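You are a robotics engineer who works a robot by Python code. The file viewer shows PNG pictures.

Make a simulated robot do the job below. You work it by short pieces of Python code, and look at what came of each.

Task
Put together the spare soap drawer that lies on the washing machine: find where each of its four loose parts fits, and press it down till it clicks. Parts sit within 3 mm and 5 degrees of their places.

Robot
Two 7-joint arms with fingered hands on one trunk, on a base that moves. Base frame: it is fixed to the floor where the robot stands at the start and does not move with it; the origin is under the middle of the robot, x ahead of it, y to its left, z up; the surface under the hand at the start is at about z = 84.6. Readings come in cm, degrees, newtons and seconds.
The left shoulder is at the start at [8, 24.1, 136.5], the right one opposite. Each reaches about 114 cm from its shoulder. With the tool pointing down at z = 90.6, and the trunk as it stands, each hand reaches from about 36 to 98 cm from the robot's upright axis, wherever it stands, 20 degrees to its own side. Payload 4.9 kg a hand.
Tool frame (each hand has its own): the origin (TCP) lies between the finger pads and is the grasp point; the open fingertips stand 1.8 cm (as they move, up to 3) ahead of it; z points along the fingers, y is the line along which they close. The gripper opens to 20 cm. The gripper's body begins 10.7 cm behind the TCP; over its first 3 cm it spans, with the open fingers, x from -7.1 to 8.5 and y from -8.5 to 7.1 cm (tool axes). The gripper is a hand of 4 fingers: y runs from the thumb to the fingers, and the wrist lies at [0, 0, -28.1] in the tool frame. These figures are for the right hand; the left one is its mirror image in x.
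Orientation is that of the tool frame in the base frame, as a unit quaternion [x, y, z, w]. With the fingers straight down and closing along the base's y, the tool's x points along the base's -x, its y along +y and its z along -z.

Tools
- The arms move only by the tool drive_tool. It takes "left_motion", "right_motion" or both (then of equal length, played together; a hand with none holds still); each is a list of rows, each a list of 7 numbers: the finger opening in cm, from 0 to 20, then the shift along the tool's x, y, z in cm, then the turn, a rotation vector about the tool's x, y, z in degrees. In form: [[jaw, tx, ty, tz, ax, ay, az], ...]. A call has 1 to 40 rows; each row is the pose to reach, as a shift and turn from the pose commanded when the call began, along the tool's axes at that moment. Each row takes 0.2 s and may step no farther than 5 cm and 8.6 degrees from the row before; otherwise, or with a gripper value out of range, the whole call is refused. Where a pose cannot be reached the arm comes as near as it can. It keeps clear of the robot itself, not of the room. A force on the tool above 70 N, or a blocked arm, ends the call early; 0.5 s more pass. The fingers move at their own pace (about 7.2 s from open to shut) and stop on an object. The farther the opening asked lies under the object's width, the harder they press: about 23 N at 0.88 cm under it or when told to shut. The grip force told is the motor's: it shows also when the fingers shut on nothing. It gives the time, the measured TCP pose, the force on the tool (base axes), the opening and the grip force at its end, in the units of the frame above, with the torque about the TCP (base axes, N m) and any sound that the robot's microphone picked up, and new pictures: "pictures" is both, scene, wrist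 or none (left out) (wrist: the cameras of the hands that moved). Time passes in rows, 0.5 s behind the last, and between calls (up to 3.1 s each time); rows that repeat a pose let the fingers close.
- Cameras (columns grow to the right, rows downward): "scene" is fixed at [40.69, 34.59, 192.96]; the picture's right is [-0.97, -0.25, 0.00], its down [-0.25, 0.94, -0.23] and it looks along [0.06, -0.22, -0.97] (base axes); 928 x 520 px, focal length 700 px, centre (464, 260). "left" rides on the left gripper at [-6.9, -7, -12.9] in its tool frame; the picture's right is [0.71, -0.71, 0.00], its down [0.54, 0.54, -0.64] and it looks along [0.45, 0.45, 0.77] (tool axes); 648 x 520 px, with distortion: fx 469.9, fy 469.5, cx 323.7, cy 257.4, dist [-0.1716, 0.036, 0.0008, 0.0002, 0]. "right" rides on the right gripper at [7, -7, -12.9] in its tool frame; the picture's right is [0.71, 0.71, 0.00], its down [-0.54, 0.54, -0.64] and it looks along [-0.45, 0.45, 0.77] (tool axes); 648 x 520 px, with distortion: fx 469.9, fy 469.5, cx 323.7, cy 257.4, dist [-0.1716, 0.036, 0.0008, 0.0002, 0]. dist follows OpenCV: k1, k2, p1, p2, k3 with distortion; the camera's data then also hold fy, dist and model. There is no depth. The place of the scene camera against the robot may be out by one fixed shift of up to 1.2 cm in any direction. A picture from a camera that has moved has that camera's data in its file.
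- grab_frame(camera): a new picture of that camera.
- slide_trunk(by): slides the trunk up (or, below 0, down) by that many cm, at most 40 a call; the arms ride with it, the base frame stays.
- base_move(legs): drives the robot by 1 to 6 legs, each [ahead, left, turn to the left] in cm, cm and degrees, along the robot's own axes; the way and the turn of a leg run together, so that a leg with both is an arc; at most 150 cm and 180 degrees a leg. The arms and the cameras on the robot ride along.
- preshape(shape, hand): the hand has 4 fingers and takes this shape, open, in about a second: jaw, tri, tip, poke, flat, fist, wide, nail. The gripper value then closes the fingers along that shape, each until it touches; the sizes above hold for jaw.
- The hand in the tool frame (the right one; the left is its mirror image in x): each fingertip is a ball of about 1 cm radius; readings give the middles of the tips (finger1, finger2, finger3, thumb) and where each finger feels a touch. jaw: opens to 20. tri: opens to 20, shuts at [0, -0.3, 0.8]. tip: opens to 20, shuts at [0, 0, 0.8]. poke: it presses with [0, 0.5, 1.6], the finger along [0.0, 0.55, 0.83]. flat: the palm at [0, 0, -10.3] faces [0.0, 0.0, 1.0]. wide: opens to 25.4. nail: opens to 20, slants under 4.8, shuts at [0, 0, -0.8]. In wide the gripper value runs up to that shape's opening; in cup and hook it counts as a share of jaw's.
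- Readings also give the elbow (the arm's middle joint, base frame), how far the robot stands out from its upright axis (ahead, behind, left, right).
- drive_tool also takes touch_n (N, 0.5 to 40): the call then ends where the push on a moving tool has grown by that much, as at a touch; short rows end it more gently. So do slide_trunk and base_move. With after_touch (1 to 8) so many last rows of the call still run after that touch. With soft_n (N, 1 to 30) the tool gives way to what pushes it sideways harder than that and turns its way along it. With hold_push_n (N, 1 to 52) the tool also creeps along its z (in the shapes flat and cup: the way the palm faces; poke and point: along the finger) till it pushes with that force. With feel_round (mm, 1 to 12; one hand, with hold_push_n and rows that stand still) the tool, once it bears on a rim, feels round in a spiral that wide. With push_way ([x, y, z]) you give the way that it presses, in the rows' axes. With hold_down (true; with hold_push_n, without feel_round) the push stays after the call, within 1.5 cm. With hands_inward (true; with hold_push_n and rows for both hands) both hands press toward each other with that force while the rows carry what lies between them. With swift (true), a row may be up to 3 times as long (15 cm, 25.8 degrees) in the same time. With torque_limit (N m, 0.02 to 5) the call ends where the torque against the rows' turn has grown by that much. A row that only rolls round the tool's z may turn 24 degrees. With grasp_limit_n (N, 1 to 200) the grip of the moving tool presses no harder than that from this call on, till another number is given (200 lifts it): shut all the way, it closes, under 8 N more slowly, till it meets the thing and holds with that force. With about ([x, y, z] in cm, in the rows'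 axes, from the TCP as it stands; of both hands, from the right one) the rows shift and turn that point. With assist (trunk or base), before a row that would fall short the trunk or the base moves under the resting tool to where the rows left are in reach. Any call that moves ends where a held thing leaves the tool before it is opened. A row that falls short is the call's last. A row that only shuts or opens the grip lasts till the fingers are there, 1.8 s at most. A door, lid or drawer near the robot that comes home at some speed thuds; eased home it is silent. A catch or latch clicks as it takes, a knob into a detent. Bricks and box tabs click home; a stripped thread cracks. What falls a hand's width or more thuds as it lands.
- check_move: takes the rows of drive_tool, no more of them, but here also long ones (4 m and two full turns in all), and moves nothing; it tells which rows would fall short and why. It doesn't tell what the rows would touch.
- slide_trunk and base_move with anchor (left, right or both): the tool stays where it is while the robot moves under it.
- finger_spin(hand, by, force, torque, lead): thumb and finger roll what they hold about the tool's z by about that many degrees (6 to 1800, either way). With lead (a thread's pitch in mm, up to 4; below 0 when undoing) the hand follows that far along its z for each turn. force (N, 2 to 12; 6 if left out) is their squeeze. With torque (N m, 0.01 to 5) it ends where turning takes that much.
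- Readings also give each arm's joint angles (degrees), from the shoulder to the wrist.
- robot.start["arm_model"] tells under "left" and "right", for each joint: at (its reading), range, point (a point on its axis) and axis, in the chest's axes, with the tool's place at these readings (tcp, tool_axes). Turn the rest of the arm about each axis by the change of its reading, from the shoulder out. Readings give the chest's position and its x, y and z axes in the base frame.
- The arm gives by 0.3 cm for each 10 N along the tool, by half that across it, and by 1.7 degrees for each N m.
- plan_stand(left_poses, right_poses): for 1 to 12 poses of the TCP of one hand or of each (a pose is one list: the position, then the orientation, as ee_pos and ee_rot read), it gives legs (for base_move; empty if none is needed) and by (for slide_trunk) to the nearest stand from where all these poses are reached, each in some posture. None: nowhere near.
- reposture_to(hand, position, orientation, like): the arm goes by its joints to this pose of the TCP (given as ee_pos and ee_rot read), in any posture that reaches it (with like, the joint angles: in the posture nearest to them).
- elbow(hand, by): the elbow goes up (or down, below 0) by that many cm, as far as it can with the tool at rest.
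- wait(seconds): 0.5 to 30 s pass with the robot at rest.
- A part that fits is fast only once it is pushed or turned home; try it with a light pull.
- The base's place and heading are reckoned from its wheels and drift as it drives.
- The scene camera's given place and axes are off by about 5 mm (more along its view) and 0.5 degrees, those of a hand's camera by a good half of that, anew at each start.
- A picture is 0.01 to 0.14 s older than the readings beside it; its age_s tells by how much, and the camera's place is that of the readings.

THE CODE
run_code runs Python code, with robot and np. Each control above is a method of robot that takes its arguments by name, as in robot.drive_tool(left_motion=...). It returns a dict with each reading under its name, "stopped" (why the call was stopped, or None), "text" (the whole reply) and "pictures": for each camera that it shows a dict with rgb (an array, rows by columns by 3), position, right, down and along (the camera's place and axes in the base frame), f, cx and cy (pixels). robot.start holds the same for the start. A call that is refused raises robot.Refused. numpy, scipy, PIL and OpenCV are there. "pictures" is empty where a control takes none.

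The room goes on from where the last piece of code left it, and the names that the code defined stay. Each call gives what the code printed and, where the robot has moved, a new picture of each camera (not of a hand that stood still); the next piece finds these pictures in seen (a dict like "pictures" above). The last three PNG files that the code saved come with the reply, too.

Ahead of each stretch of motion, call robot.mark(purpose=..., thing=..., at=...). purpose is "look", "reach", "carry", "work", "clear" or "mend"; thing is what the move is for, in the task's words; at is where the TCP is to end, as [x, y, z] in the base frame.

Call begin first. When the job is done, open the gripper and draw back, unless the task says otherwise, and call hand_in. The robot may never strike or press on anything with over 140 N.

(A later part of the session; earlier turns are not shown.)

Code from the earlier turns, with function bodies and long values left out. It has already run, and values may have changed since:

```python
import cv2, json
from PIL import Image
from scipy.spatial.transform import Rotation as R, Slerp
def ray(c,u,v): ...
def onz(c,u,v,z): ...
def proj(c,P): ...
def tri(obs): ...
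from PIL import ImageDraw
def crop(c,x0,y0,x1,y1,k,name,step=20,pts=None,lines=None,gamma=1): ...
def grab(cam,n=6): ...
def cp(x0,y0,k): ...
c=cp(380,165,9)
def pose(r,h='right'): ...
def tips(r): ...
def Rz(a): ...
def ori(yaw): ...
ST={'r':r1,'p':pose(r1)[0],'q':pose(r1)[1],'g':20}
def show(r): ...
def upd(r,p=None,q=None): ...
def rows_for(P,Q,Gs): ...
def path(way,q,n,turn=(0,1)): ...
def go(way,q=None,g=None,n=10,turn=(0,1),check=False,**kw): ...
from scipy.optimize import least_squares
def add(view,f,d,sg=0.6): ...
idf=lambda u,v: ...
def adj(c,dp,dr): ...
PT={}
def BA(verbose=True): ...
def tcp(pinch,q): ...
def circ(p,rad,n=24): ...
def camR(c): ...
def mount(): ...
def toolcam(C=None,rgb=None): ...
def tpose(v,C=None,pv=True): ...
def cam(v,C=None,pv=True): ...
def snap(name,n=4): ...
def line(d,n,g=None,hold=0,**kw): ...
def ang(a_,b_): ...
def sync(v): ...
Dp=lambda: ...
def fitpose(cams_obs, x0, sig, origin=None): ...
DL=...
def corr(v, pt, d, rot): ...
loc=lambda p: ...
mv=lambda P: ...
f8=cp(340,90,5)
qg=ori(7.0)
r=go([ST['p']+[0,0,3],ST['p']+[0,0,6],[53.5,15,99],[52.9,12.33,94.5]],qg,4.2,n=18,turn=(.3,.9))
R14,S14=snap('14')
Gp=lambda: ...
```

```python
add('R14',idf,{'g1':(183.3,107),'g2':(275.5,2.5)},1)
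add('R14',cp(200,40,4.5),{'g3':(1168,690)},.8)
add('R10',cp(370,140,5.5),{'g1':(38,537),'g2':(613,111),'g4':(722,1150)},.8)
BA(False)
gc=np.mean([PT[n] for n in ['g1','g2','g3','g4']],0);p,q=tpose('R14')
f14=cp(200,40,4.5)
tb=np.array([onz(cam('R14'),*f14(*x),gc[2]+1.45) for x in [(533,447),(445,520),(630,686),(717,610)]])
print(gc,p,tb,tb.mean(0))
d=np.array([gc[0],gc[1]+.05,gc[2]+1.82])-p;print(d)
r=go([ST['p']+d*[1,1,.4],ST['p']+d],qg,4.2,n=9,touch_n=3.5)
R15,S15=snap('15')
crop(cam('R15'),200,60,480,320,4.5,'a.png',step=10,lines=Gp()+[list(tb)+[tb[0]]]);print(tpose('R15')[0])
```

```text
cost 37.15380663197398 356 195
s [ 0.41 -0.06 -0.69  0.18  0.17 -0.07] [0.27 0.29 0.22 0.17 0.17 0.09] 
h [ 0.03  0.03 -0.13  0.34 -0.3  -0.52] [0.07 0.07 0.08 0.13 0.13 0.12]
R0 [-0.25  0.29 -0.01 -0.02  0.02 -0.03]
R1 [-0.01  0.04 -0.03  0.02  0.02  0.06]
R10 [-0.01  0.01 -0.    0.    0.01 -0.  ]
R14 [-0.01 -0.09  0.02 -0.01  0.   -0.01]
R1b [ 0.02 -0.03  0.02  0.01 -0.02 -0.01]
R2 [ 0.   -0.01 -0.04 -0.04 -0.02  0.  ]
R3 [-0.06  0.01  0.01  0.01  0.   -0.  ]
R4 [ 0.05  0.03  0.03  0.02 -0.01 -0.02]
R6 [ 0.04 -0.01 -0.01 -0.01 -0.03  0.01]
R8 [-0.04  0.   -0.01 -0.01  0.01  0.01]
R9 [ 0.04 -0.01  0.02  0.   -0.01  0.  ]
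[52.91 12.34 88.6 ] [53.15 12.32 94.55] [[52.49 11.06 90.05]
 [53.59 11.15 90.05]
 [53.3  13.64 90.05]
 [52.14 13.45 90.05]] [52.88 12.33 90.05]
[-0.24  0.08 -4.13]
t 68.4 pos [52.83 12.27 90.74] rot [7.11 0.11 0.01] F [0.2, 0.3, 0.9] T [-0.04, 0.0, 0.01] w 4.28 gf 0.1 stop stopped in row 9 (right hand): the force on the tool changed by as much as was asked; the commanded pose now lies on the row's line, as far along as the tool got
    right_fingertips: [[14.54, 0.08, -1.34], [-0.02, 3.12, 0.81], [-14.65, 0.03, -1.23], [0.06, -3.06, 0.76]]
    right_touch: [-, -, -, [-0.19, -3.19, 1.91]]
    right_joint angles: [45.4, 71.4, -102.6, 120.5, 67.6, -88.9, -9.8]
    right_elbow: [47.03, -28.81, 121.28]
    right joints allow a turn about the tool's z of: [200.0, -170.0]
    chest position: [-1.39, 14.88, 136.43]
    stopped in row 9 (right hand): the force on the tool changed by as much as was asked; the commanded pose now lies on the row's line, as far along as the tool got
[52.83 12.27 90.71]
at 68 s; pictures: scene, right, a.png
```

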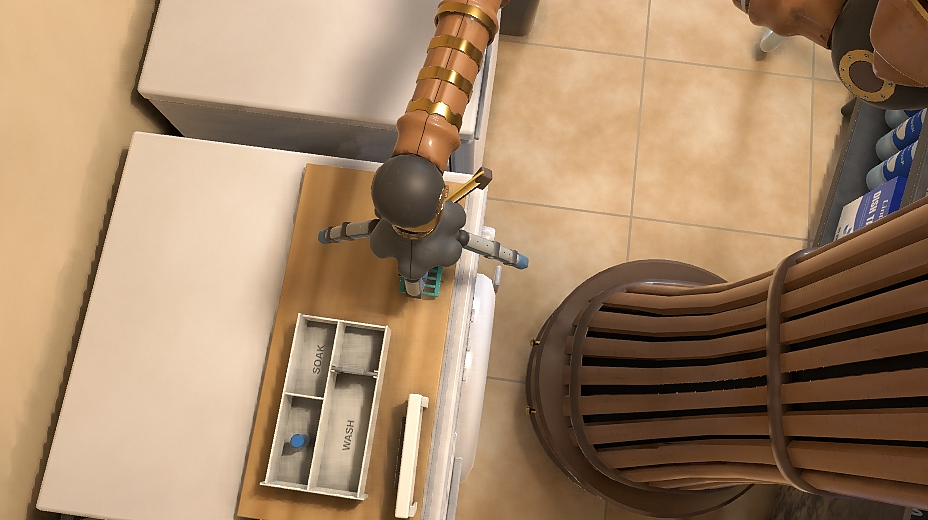

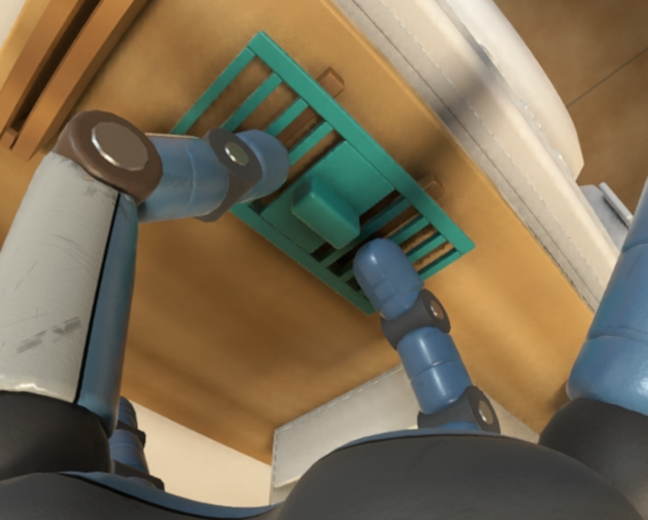

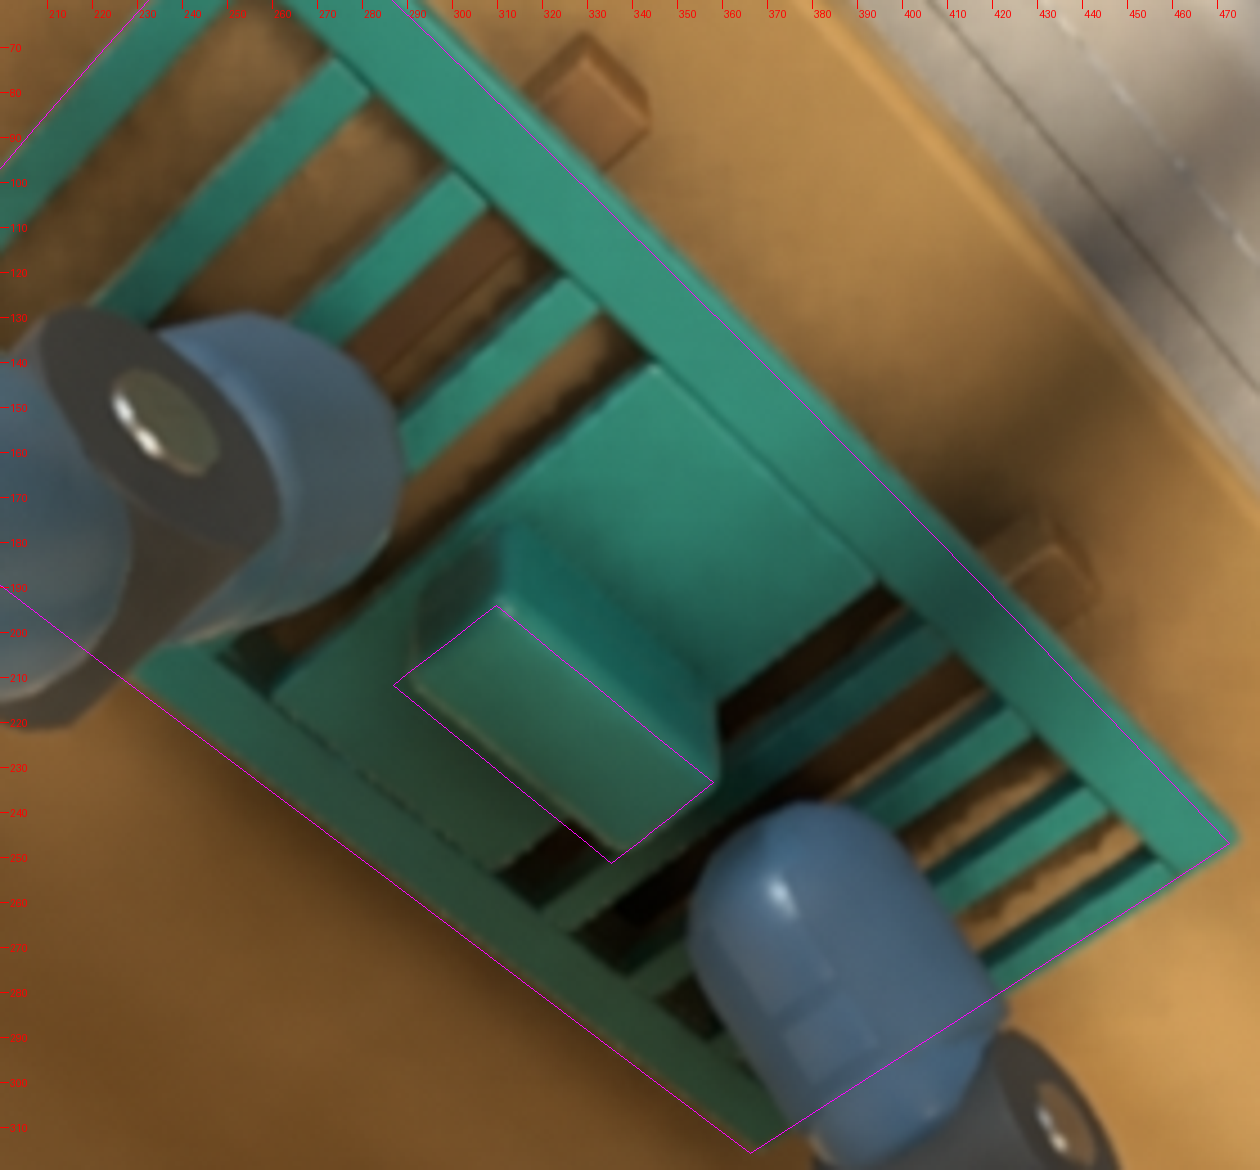

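```python
t=ST['p']+[0,.04,0.0];q=ST['q']
rows=rows_for([t]*7,[q]*7,[3.7,3.2,2.7,2.2,0,0,0]);ST['g']=0
r=upd(robot.drive_tool(right_motion=rows,grasp_limit_n=16),t,q)
R16,S16=snap('16')
crop(cam('R16'),200,60,480,320,4.5,'a.png',step=10,lines=Gp()+[list(tb)+[tb[0]]]);print(tpose('R16')[0])
```

```text
t 70.5 pos [52.9  12.5  90.73] rot [7.11 0.11 0.12] F [0.4, 0.7, 1.3] T [-0.01, 0.0, -0.03] w 3.61 gf 15.8 stop None
    right_mean force: [0.22, -0.04, -0.12]
    right_fingertips: [[11.69, 0.02, 0.54], [0.02, 1.94, 0.33], [-11.52, -0.02, 0.6], [0.0, -2.14, 0.49]]
    right_touch: [-, [-0.01, 1.25, 0.35], -, [0.02, -1.45, 0.53]]
    right_joint angles: [45.3, 71.3, -102.6, 120.4, 67.6, -88.9, -9.7]
    right_elbow: [46.71, -28.7, 121.38]
    right joints allow a turn about the tool's z of: [200.0, -170.0]
    chest position: [-1.38, 14.89, 136.42]
[52.87 12.5  90.65]
at 71 s; pictures: scene, right, a.png
```

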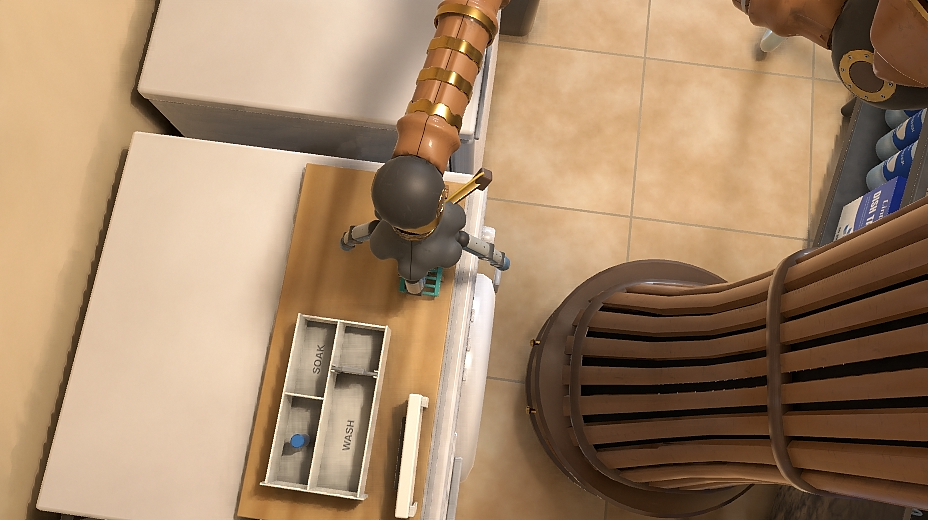

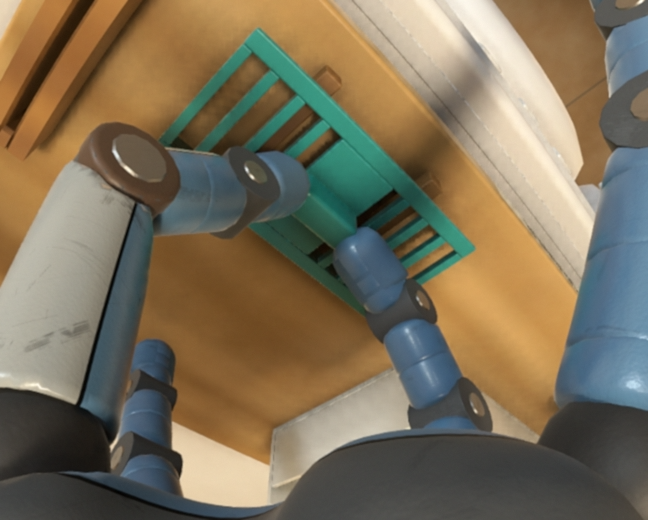

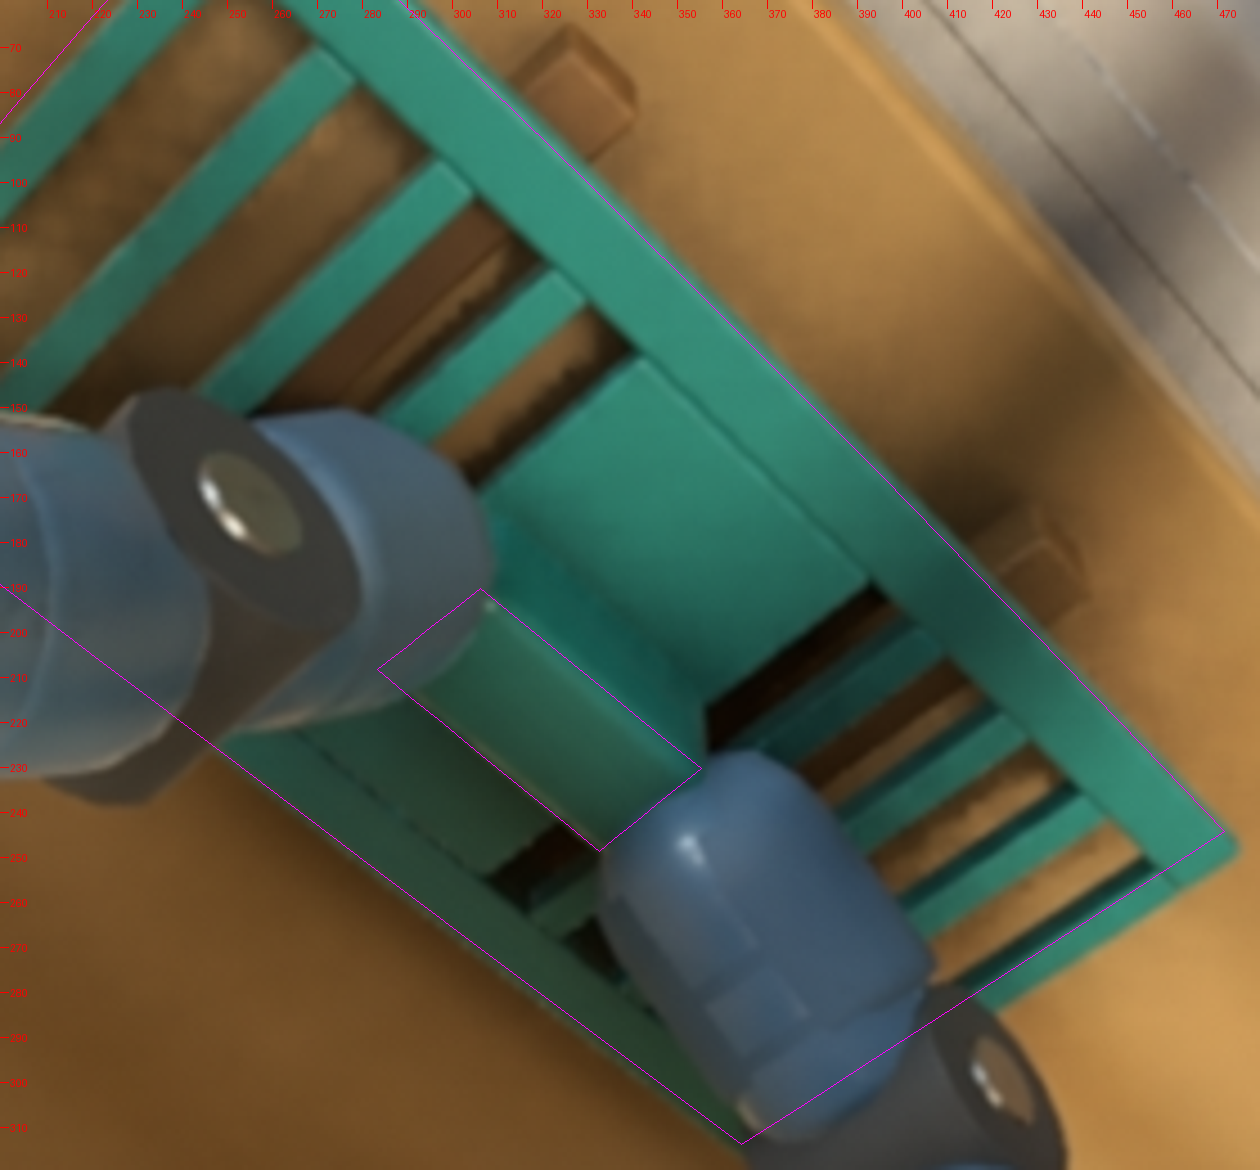

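```python
fs=cp(245,305,5)
xd,Td=fitpose([(cam('S'),DL[n],fs(*p)) for n,p in {'backfar':(268,39),'crossfar':(198,440),'crossmid':(398,467),'flfar':(76,892),'flnear':(595,971),'midfront':(319,928),'backnear':(714,102)}.items()],[57.6,31.8,92.36,6.8,0,0],[1,1,.02,2,.05,.05])
tg=Td([6.33,10.67,0]);print(tg)
ST['p']=np.array([52.86,12.42,90.69])
robot.mark(purpose="carry",thing="green grate cover",at=[tg[0],tg[1],94.7])
r=go([ST['p']+[0,0,5],ST['p']+[0,1,11],[tg[0]-1.5,tg[1]-5,101.5],[tg[0]+.05,tg[1]+.1,98.2]],ori(xd[3]),0,n=24)
R17,S17=snap('17',6)
crop(cam('R17'),130,0,500,340,3.6,'a.png',step=10,pts=np.array([Td(DL[n]) for n in DL]));print(tpose('R17')[0])
```

```text
pose [57.67 31.68 92.36  6.56 -0.    0.  ] sd [0.04 0.04 0.02 0.18 0.05 0.05] res [ 0.   0.2 -0.3  0.4  0.3  0.5  0.3 -0.1 -0.  -0.6 -0.5 -0.4  0.2  0. ]
[62.74 43.   92.36]
t 75.7 pos [62.82 42.96 98.06] rot [ 6.54  0.01 -0.11] F [0.5, -0.1, -0.8] T [0.0, -0.03, 0.0] w 3.32 gf 16.2 stop None
    right_fingertips: [[11.64, 0.01, 0.74], [-0.03, 2.03, 0.51], [-11.52, -0.02, 0.6], [-0.02, -1.97, 0.53]]
    right_touch: [-, [-0.04, 1.34, 0.55], -, [-0.02, -1.37, 0.51]]
    right_joint angles: [2.0, 78.2, -87.0, 75.0, 77.7, -89.8, -14.0]
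    right_elbow: [52.85, 2.4, 127.65]
    right joints allow a turn about the tool's z of: [190.0, -150.0]
    chest position: [-1.44, 15.09, 136.55]
[62.82 43.02 98.15]
at 76 s; pictures: scene, right, a.png
```

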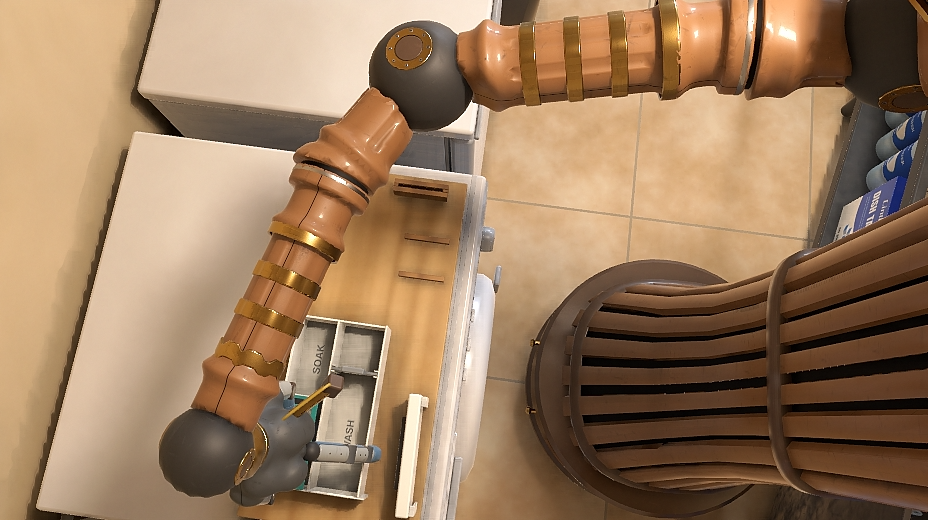

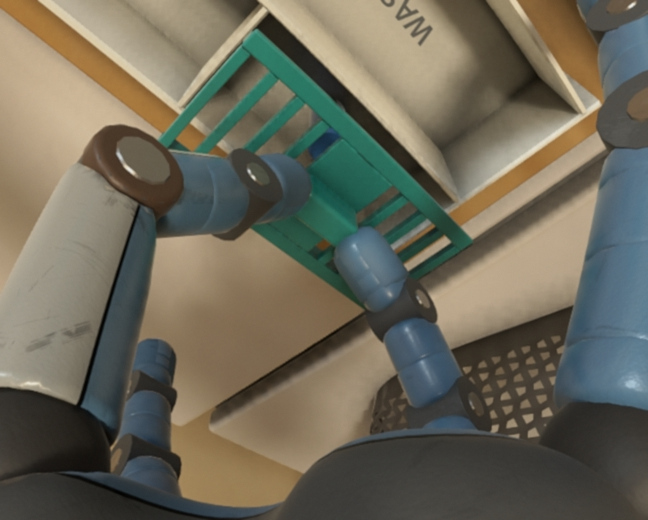

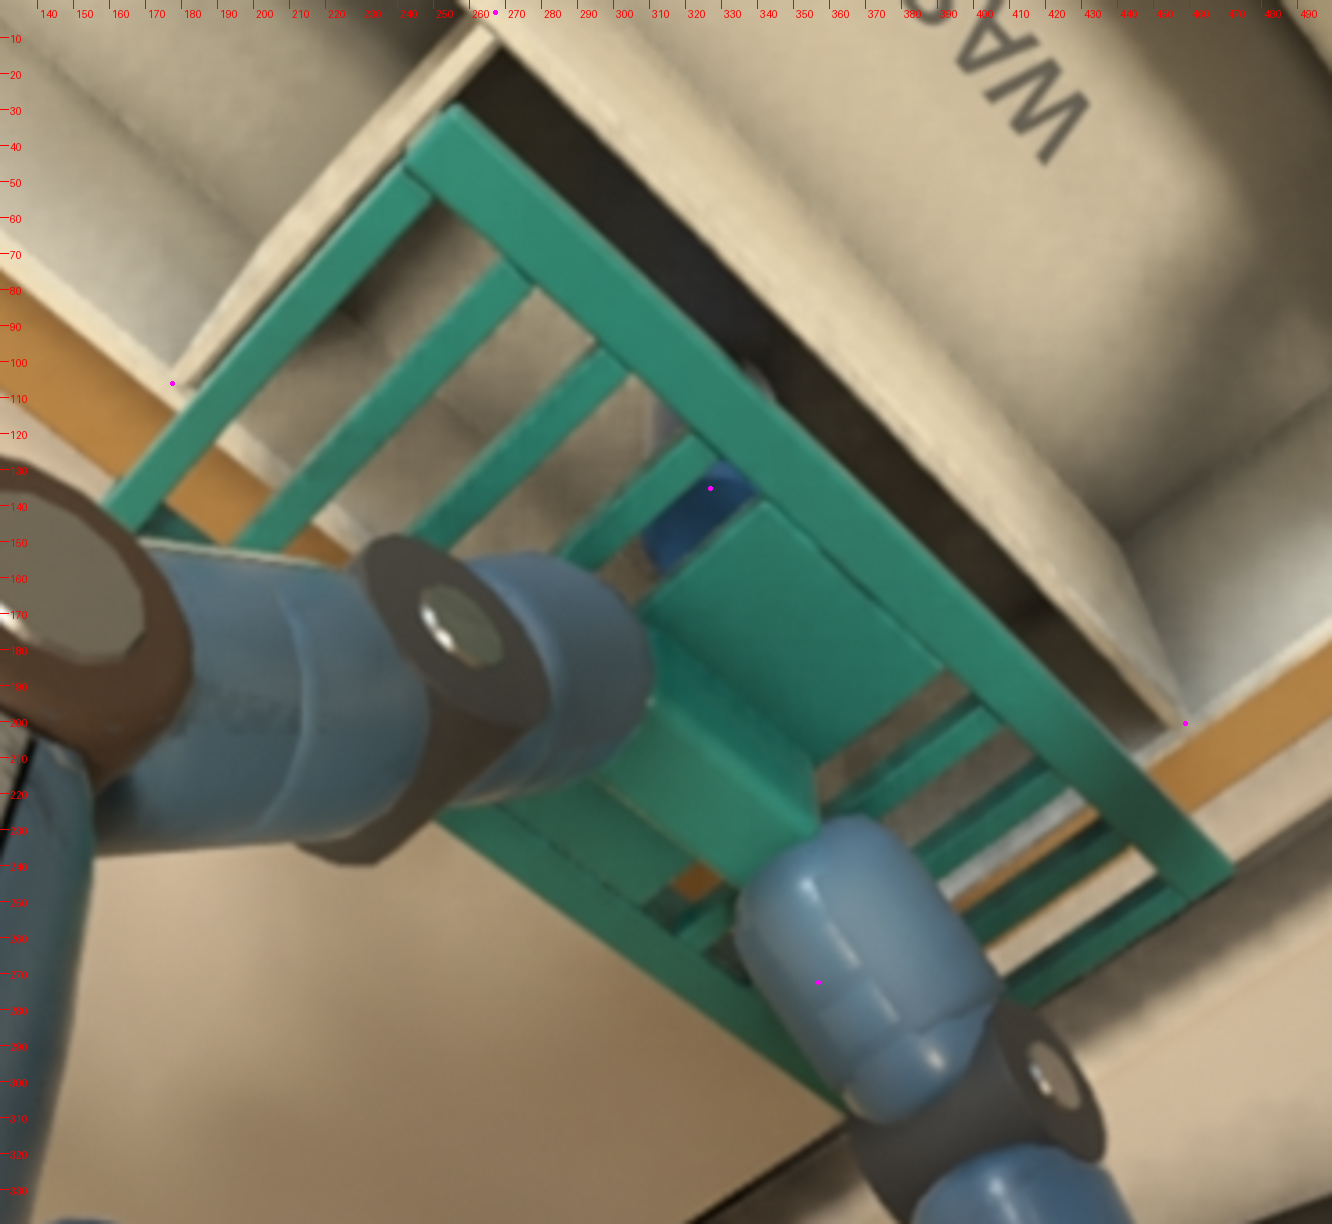

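```python
from scipy.ndimage import map_coordinates, gaussian_filter
def chan(cc,k):
    a=cc['rgb'].astype(float)
    if k=='green': return a[...,1]-a[...,0]
    if k=='blue': return a[...,2]
    return a.mean(2)
def find_edge(cc,img,A,B,N,pol,n=12,rng=5,thr=1.5):
    P=np.linspace(A,B,n);u=proj(cc,P);t=proj(cc,P+(np.array(B)-A)*1e-3)-u;t/=np.linalg.norm(t,axis=1)[:,None]
    nn=np.stack([-t[:,1],t[:,0]],1);nn*=np.sign(((proj(cc,P+np.array(N)*.01)-u)*nn).sum(1))[:,None]
    ss=np.arange(-rng,rng+.01,.25);out=[]
    for ui,ni,ti in zip(u,nn,t):
        if not(4<ui[0]<img.shape[1]-4 and 4<ui[1]<img.shape[0]-4):continue
        pr=np.mean([map_coordinates(img,[ui[1]+ss*ni[1]+k*ti[1],ui[0]+ss*ni[0]+k*ti[0]],order=1,mode='nearest') for k in(-1,0,1)],0)
        g=np.gradient(gaussian_filter(pr,2.5),.25);g=g*pol if pol else abs(g)
        i=g.argmax()
        if 1<i<len(ss)-2 and g[i]>thr: out.append(ui+ni*(ss[i]+.125*(g[i-1]-g[i+1])/(g[i-1]-2*g[i]+g[i+1])))
    return np.array(out).reshape(-1,2)
def edge_res(cc,rays,A,B):
    nrm=np.cross(A-cc['position'],B-cc['position']);nrm/=np.linalg.norm(nrm)
    return rays@nrm*cc['f']
def TT(x): 
    Q=R.from_euler('ZYX',x[3:6],degrees=True); return lambda p:x[:3]+Q.apply(np.array(p,float))
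def fit_edges(items,x0,sig,rngs=(7,4,3),draw=None):
    # items: (cam, chan, A,B,N,pol,n)
    x=np.array(x0,float);x0=x.copy()
    for rng in rngs:
        T=TT(x);M=[]
        for cc,k,A,B,N,pol,n in items:
            e=find_edge(cc,chan(cc,k),T(A),T(B),T(N)-x[:3],pol,n,rng)
            if len(e):M.append((cc,np.array([ray(cc,*p)[1] for p in e]),A,B,e))
        f=lambda x:np.r_[np.concatenate([edge_res(cc,ry,TT(x)(A),TT(x)(B))/.5 for cc,ry,A,B,e in M]),(x-x0)/sig]
        so=least_squares(f,x,loss='cauchy',f_scale=1.5 if rng<5 else 4);x=so.x
    print('pose',x,'sd',np.sqrt(np.diag(np.linalg.pinv(so.jac.T@so.jac))),'n',len(so.fun),'med',np.median(abs(so.fun))*.5)
    print([ (len(e),round(float(np.median(edge_res(cc,ry,TT(x)(A),TT(x)(B)))),1)) for cc,ry,A,B,e in M])
    return x,TT(x)
def rect(cc,T,x0,x1,y0,y1,z,k,name):
    X,Y=np.meshgrid(np.arange(x0,x1,1/k),np.arange(y1,y0,-1/k))
    u=proj(cc,T(np.stack([X.ravel(),Y.ravel(),0*X.ravel()+z],1))).astype(np.float32).reshape(*X.shape,2)
    im=Image.fromarray(cv2.remap(np.clip(cc['rgb'],0,255).astype(np.uint8),u[...,0],u[...,1],cv2.INTER_CUBIC));d=ImageDraw.Draw(im)
    for x in range(int(np.ceil(x0)),int(x1)+1):
        d.text(((x-x0)*k+2,2),str(x),fill=(255,0,0))
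        for y in range(int(np.ceil(y0)),int(y1)+1):
            d.point([((x-x0)*k+i,(y1-y)*k+j) for i,j in[(0,0),(1,0),(-1,0),(0,1),(0,-1),(2,0),(-2,0),(0,2),(0,-2)]],fill=(255,0,0));d.text((2,(y1-y)*k),str(y),fill=(255,0,0))
    im.save(name)
xg0=np.r_[gc,7.0,0,0];Tg0=TT(xg0);c14=cam('R14');c17=cam('R17')
rect(c14,Tg0,-4,4,-7,7,0,70,'a.png')
def meas(cc,T,x,k,A,B,N,pol,n=12,rng=5):
    e=find_edge(cc,chan(cc,k),T(A),T(B),T(N)-x[:3],pol,n,rng)
    if not len(e):return None
    P=np.array([Rz(-x[3]).apply(onz(cc,*p,T(A)[2])-x[:3]) for p in e]);i=int(np.argmax(np.abs(N)))
    return round(float(np.median(P[:,i])),3),round(float(P[:,i].std()),2),len(e)
print('far',meas(c14,Tg0,xg0,'green',[3,-5.7,0],[3,-4.7,0],[1,0,0],-1),meas(c14,Tg0,xg0,'green',[3,.5,0],[3,5,0],[1,0,0],-1))
for y in(-5.15,-4,-2.85,-1.7,1.7,2.85,4,5.15):print('inner',y,meas(c14,Tg0,xg0,'green',[-2.25,y-.2,0],[-2.25,y,0],[1,0,0],-1,4))
for y in(-5.55,-4.35,-3.15,-1.95,1.4,2.35,3.55,4.75,5.95):print('slat',y,meas(c14,Tg0,xg0,'green',[-2,y,0],[-.9,y,0],[0,1,0],-1))
```

```text
far (2.976, 0.0, 12) (2.998, 0.01, 12)
inner -5.15 (-2.317, 0.0, 4)
inner -4 (-2.311, 0.0, 4)
inner -2.85 (-2.304, 0.0, 4)
inner -1.7 (-2.298, 0.0, 4)
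inner 1.7 (-2.29, 0.0, 4)
inner 2.85 (-2.284, 0.0, 4)
inner 4 (-2.282, 0.0, 4)
inner 5.15 (-2.287, 0.0, 4)
slat -5.55 (-5.551, 0.0, 12)
slat -4.35 (-4.362, 0.0, 12)
slat -3.15 (-3.165, 0.0, 12)
slat -1.95 (-1.979, 0.0, 12)
slat 1.4 (1.388, 0.0, 12)
slat 2.35 (2.402, 0.0, 12)
slat 3.55 (3.592, 0.01, 12)
slat 4.75 (4.78, 0.0, 12)
slat 5.95 (5.947, 0.0, 12)
at 76 s; pictures: a.png
```

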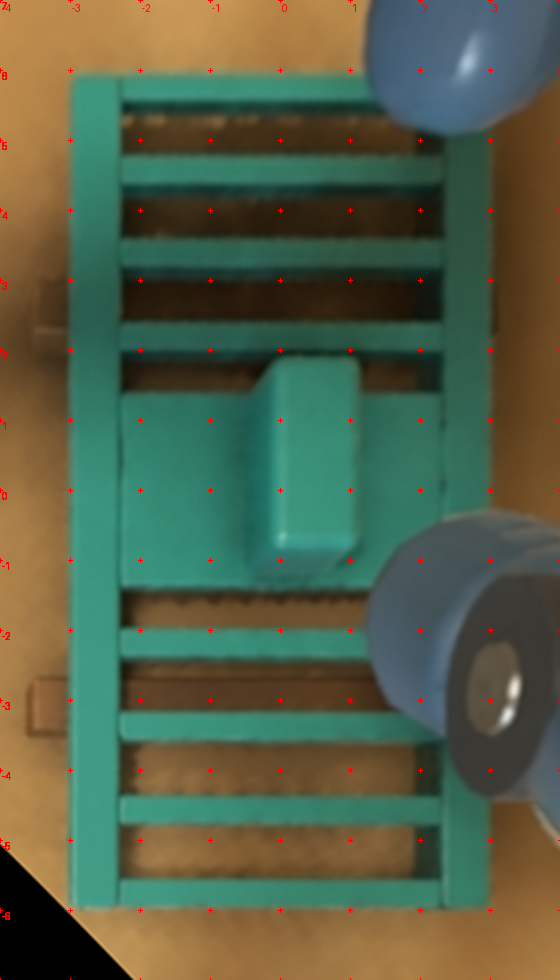

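```python
def grate_items(cc):
    L=[(cc,'green',[3,-1,0],[3,5,0],[1,0,0],-1,16)]
    for y in(-5.15,-4,-2.8,-1.7,1.65,2.75,3.95,5.1):L.append((cc,'green',[-2.3,y-.18,0],[-2.3,y+.05,0],[1,0,0],-1,3))
    for y,xe in[(-5.56,1.8),(-4.37,1.2),(-3.18,0),(-1.99,-.5),(1.38,-.5),(2.39,-.6),(3.58,-.5),(4.77,0),(5.95,.5)]:L.append((cc,'green',[-2,y,0],[xe,y,0],[0,1,0],-1,8))
    return L
xg14,_=fit_edges(grate_items(c14),xg0,[1,1,1,5,5,5])
f17=cp(130,0,3.6)
x_,_=fitpose([(c17,np.array(l),f17(*p)) for l,p in [((-3,-5.95,0),(455,105)),((-3,5.95,0),(1236,872)),((-2.3,-5.56,0),(433,197)),((-2.3,1.38,0),(947,668)),((2.3,-5.56,0),(135,530))]],[62.8,43,96.2,6.6,0,0],[1,1,.3,5,5,5])
xg,Tg=fit_edges(grate_items(c17),x_,[1,1,1,5,5,5])
for n,A,B,N in [('mid',[3.56,5.5,0],[3.56,9,0],[1,0,0]),('mid',[3.56,12,0],[3.56,16,0],[1,0,0]),('cross',[4,4.68,0],[8.5,4.68,0],[0,1,0]),('far',[9.38,-3,0],[9.38,4,0],[1,0,0]),('front',[-3,16.88,0],[0,16.88,0],[0,1,0]),('front',[0,16.88,0],[3.5,16.88,0],[0,1,0]),('nearin',[-3.3,12.5,0],[-3.3,16,0],[1,0,0])]:
    print(n,meas(c17,Td,xd,'blue',A,B,N,-1))
rect(c17,Td,-5,11,0,18,0,60,'a.png');rect(c17,Tg,-4,4,-7,7,0,70,'b.png')
```

```text
pose [52.91 12.35 88.6   6.8   0.36 -0.12] sd [0.01 0.01 0.03 0.08 0.23 0.23] n 116 med 0.060418253762044016
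[(14, -0.0), (3, -0.1), (3, -0.0), (3, 0.1), (3, 0.1), (3, 0.0), (3, 0.1), (3, 0.1), (3, -0.1), (8, 0.0), (8, 0.1), (8, -0.1), (8, -0.0), (8, 0.1), (8, -0.0), (8, -0.1), (8, -0.1), (8, 0.1)]
pose [62.81 42.94 96.09  6.45  0.72 -2.38] sd [0.02 0.02 0.05 0.23 1.   0.7 ] res [-0.2  0.4  0.3 -0.1  0.5 -0.4 -0.4  0.2 -0.2 -0. ]
pose [62.79 42.95 96.11  6.51 -0.02 -2.5 ] sd [0.01 0.01 0.02 0.08 0.16 0.19] n 117 med 0.09249022731258197
[(16, 0.0), (3, 0.1), (3, -0.1), (3, -0.1), (3, 0.1), (3, 0.1), (3, 0.1), (3, -0.0), (3, -0.3), (8, 0.0), (8, 0.1), (8, -0.0), (8, -0.2), (8, -0.0), (8, -0.0), (8, 0.1), (8, 0.3), (7, -0.7)]
mid (3.594, 0.01, 12)
mid (3.611, 0.01, 12)
cross (4.727, 0.01, 12)
far (9.452, 0.0, 10)
front (17.098, 0.0, 12)
front (17.098, 0.01, 12)
nearin (-3.345, 0.01, 12)
at 76 s; pictures: a.png, b.png
```

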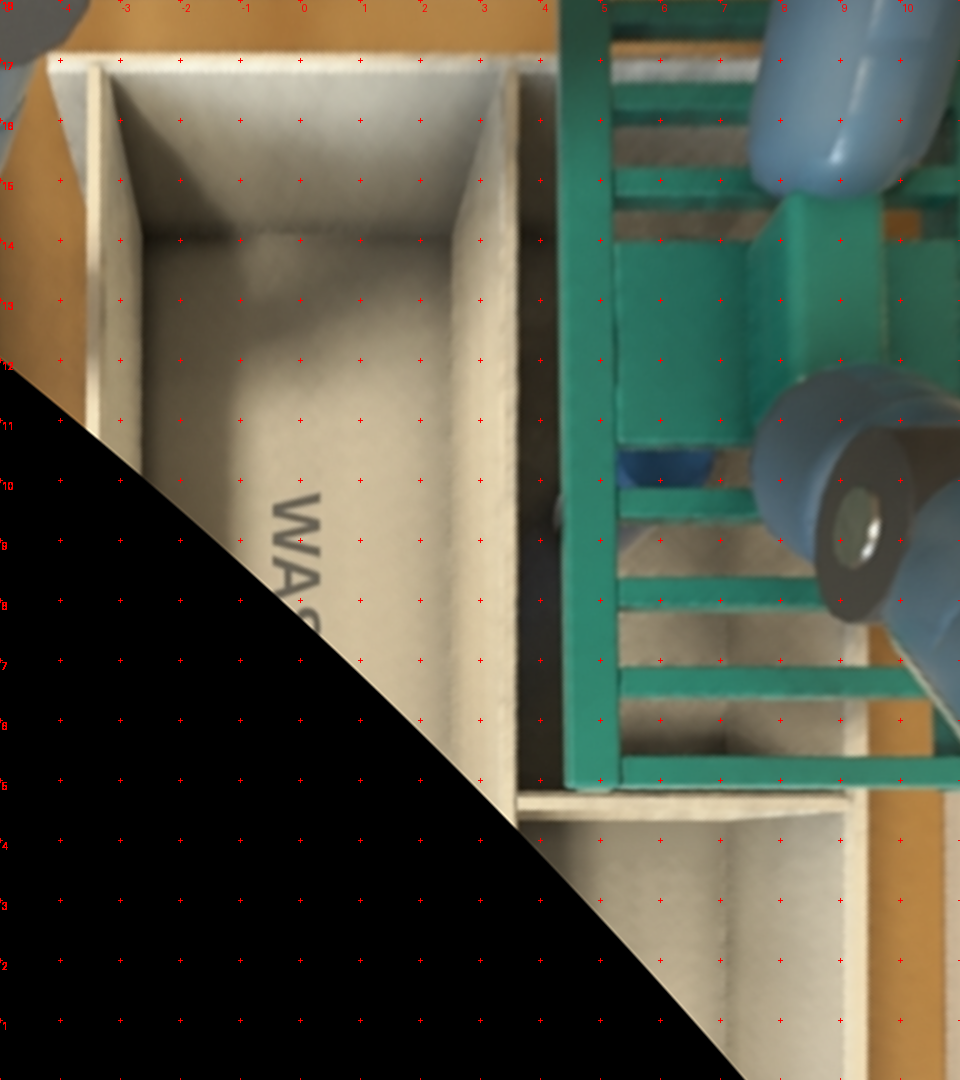

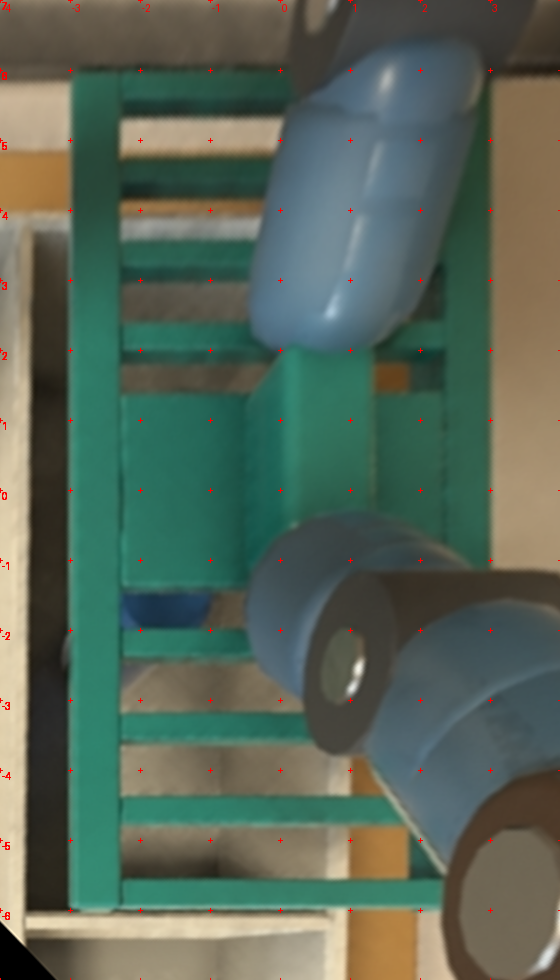

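```python
tg=Td([6.36,10.72,.12+1.3])
rot=Rz(xd[3])*R.from_euler('ZYX',xg[3:],degrees=True).inv()
t,q=corr('R17',xg[:3],tg-xg[:3],rot)
r=go([t],q,0,n=7,touch_n=4)
R18,S18=snap('18',6);c18=cam('R18')
def carry(x,v0,v1):
    p0,q0=tpose(v0);p1,q1=tpose(v1);dq=q1*q0.inv()
    return np.r_[p1+dq.apply(x[:3]-p0),(dq*R.from_euler('ZYX',x[3:],degrees=True)).as_euler('ZYX',degrees=True)]
xg18,Tg18=fit_edges(grate_items(c18),carry(xg,'R17','R18'),[1,1,1,5,5,5],rngs=(4,3))
print('grate local',Rz(-xd[3]).apply(xg18[:3]-xd[:3]))
for n,A,B,N in [('mid',[3.56,5.5,0],[3.56,9,0],[1,0,0]),('mid',[3.56,12,0],[3.56,16,0],[1,0,0]),('cross',[4,4.68,0],[8.5,4.68,0],[0,1,0]),('far',[9.4,-3,0],[9.4,3,0],[1,0,0]),('front',[-3,17.05,0],[0,17.05,0],[0,1,0]),('front',[0,17.05,0],[3.3,17.05,0],[0,1,0]),('nearin',[-3.3,12.5,0],[-3.3,16,0],[1,0,0])]:
    print(n,meas(c18,Td,xd,'blue',A,B,N,-1))
rect(c18,Td,-5,11,0,19,0,60,'a.png')
```

```text
t 77.5 pos [62.63 43.12 95.96] rot [6.65 0.09 2.42] F [-0.7, 1.0, -0.3] T [0.0, 0.0, 0.01] w 3.1 gf 15.9 stop None
    right_fingertips: [[11.64, 0.01, 0.74], [0.03, 1.94, 0.52], [-11.52, -0.02, 0.6], [0.07, -2.14, 0.6]]
    right_touch: [-, [0.01, 1.13, 0.55], -, [-0.01, -1.42, 0.58]]
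    right_joint angles: [3.3, 75.9, -87.0, 75.6, 76.2, -87.0, -14.8]
    right_elbow: [52.78, 1.67, 126.06]
    right joints allow a turn about the tool's z of: [190.0, -150.0]
    chest position: [-1.43, 15.08, 136.54]
pose [62.75 43.14 93.81  6.45  0.17  1.57] sd [0.01 0.01 0.02 0.07 0.16 0.17] n 116 med 0.06187236246962084
[(16, 0.0), (3, -0.0), (3, -0.0), (3, -0.0), (3, 0.2), (3, 0.0), (3, 0.1), (3, -0.3), (3, -0.1), (8, -0.1), (8, 0.1), (8, 0.1), (8, -0.1), (8, -0.0), (8, -0.0), (8, 0.1), (7, -0.3), (7, 0.1)]
grate local [ 6.35 10.8   1.45]
mid (3.561, 0.01, 12)
mid (3.583, 0.08, 12)
cross (4.823, 0.0, 12)
far (9.445, 0.0, 9)
front (17.264, 0.0, 12)
front (17.273, 0.0, 12)
nearin (-3.389, 0.0, 11)
at 78 s; pictures: scene, right, a.png
```

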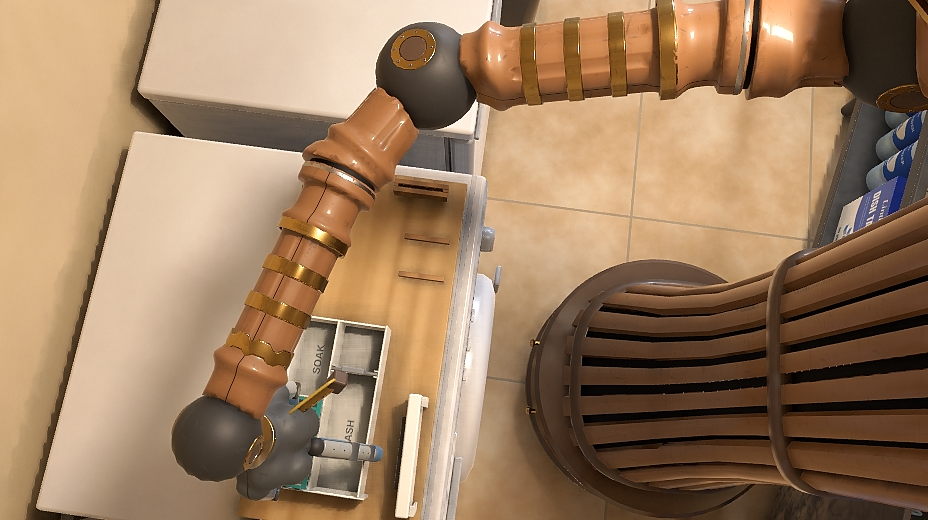

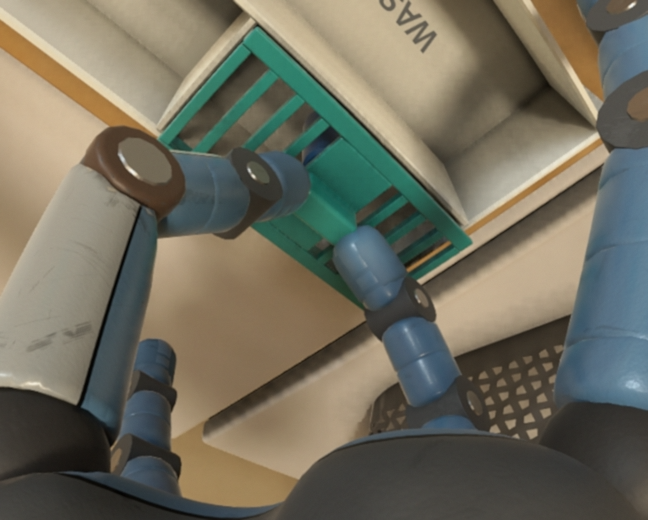

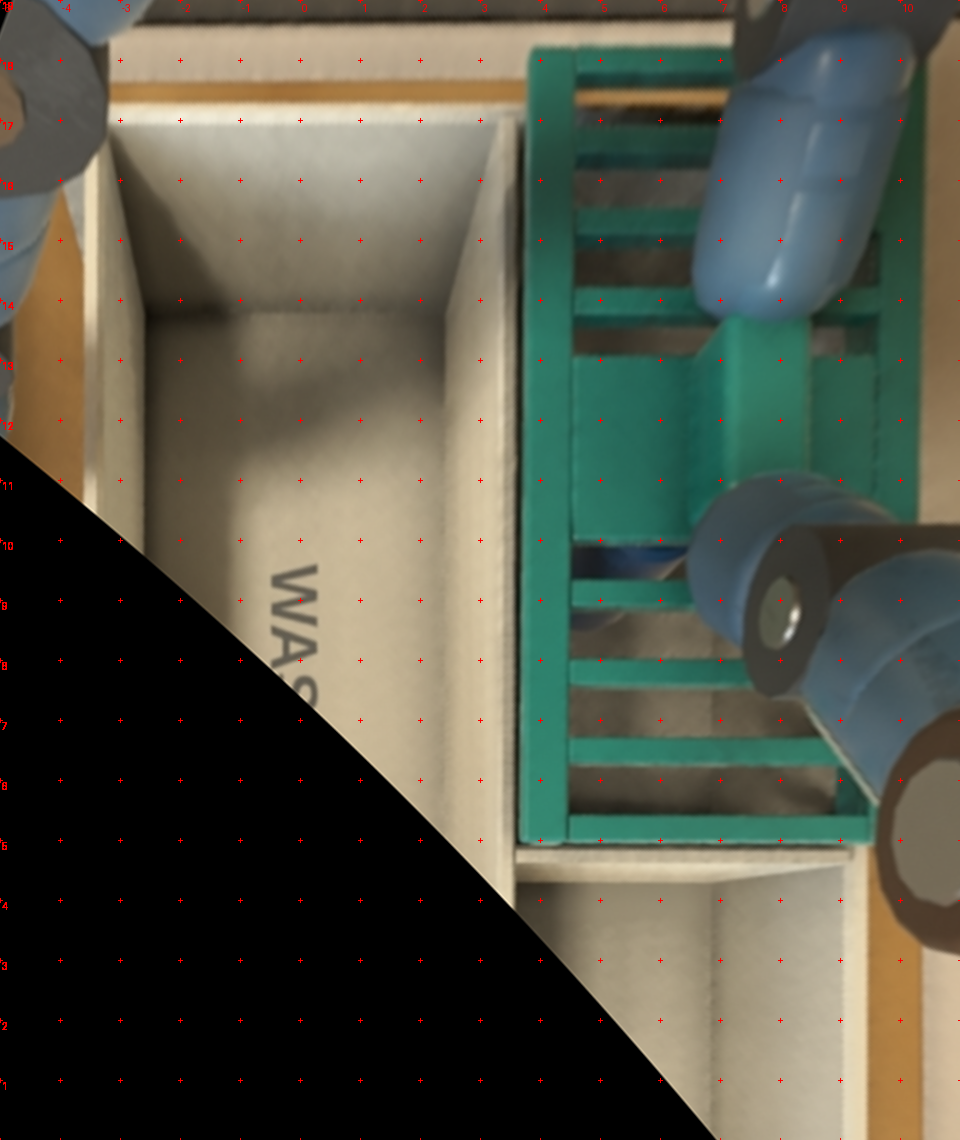

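```python
rot=Rz(6.5)*R.from_euler('x',-1.2,degrees=True)*Rz(-6.5)
t,q=corr('R18',xg18[:3],Rz(6.5).apply([-.02,.02,0]),rot)
P=[t+[0,0,-dz] for dz in np.arange(.1,1.45,.13)]
r=upd(robot.drive_tool(right_motion=rows_for(P,[q]*len(P),[0]*len(P)),touch_n=4),P[-1],q)
def look_grate(nm,prev,xprev):
    snap(nm,4);cc=cam('R'+nm)
    x,T=fit_edges(grate_items(cc),carry(xprev,prev,'R'+nm),[1,1,1,5,5,5],rngs=(5,4,3))
    print('grate local',Rz(-xd[3]).apply(x[:3]-xd[:3]))
    for n,A,B,N in [('far',[9.4,-3,0],[9.4,2,0],[1,0,0]),('front',[-2,17.15,0],[3,17.15,0],[0,1,0]),('nearin',[-3.3,12.5,0],[-3.3,15,0],[1,0,0])]:
        print(n,meas(cc,Td,xd,'blue',A,B,N,-1))
    rect(cc,Td,-5,11,0,19,0,60,'a.png');return x
xg19=look_grate('19','R18',xg18)
```

```text
t 80.0 pos [62.71 43.41 94.9 ] rot [6.54 0.16 1.16] F [-1.7, 0.7, 1.2] T [0.01, -0.01, -0.03] w 3.08 gf 15.7 stop stopped in row 10 (right hand): the force on the tool changed by as much as was asked; the commanded pose now lies on the row's line, as far along as the tool got
    right_fingertips: [[11.64, 0.01, 0.74], [0.03, 1.94, 0.52], [-11.52, -0.02, 0.6], [0.07, -2.14, 0.6]]
    right_touch: [-, [-0.02, 1.14, 0.69], -, [0.0, -1.38, 0.59]]
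    right_joint angles: [2.3, 75.5, -87.4, 74.2, 75.6, -87.2, -14.9]
    right_elbow: [52.54, 2.16, 125.55]
    right joints allow a turn about the tool's z of: [210.0, -150.0]
    chest position: [-1.46, 15.08, 136.54]
    heard: snap
    stopped in row 10 (right hand): the force on the tool changed by as much as was asked; the commanded pose now lies on the row's line, as far along as the tool got
pose [62.71 43.3  92.77  6.6   0.35 -0.18] sd [0.01 0.01 0.02 0.07 0.16 0.17] n 116 med 0.06758590317498367
[(16, 0.0), (3, 0.0), (3, 0.0), (3, -0.0), (3, 0.1), (3, -0.1), (3, 0.0), (3, -0.1), (3, -0.0), (8, -0.1), (8, 0.2), (8, 0.2), (8, -0.1), (8, 0.1), (8, -0.2), (8, -0.0), (7, -0.1), (7, 0.0)]
grate local [ 6.33 10.96  0.41]
far (9.459, 0.0, 8)
front (17.296, 0.0, 12)
nearin (-3.337, 0.01, 12)
at 80 s; pictures: scene, right, a.png
```

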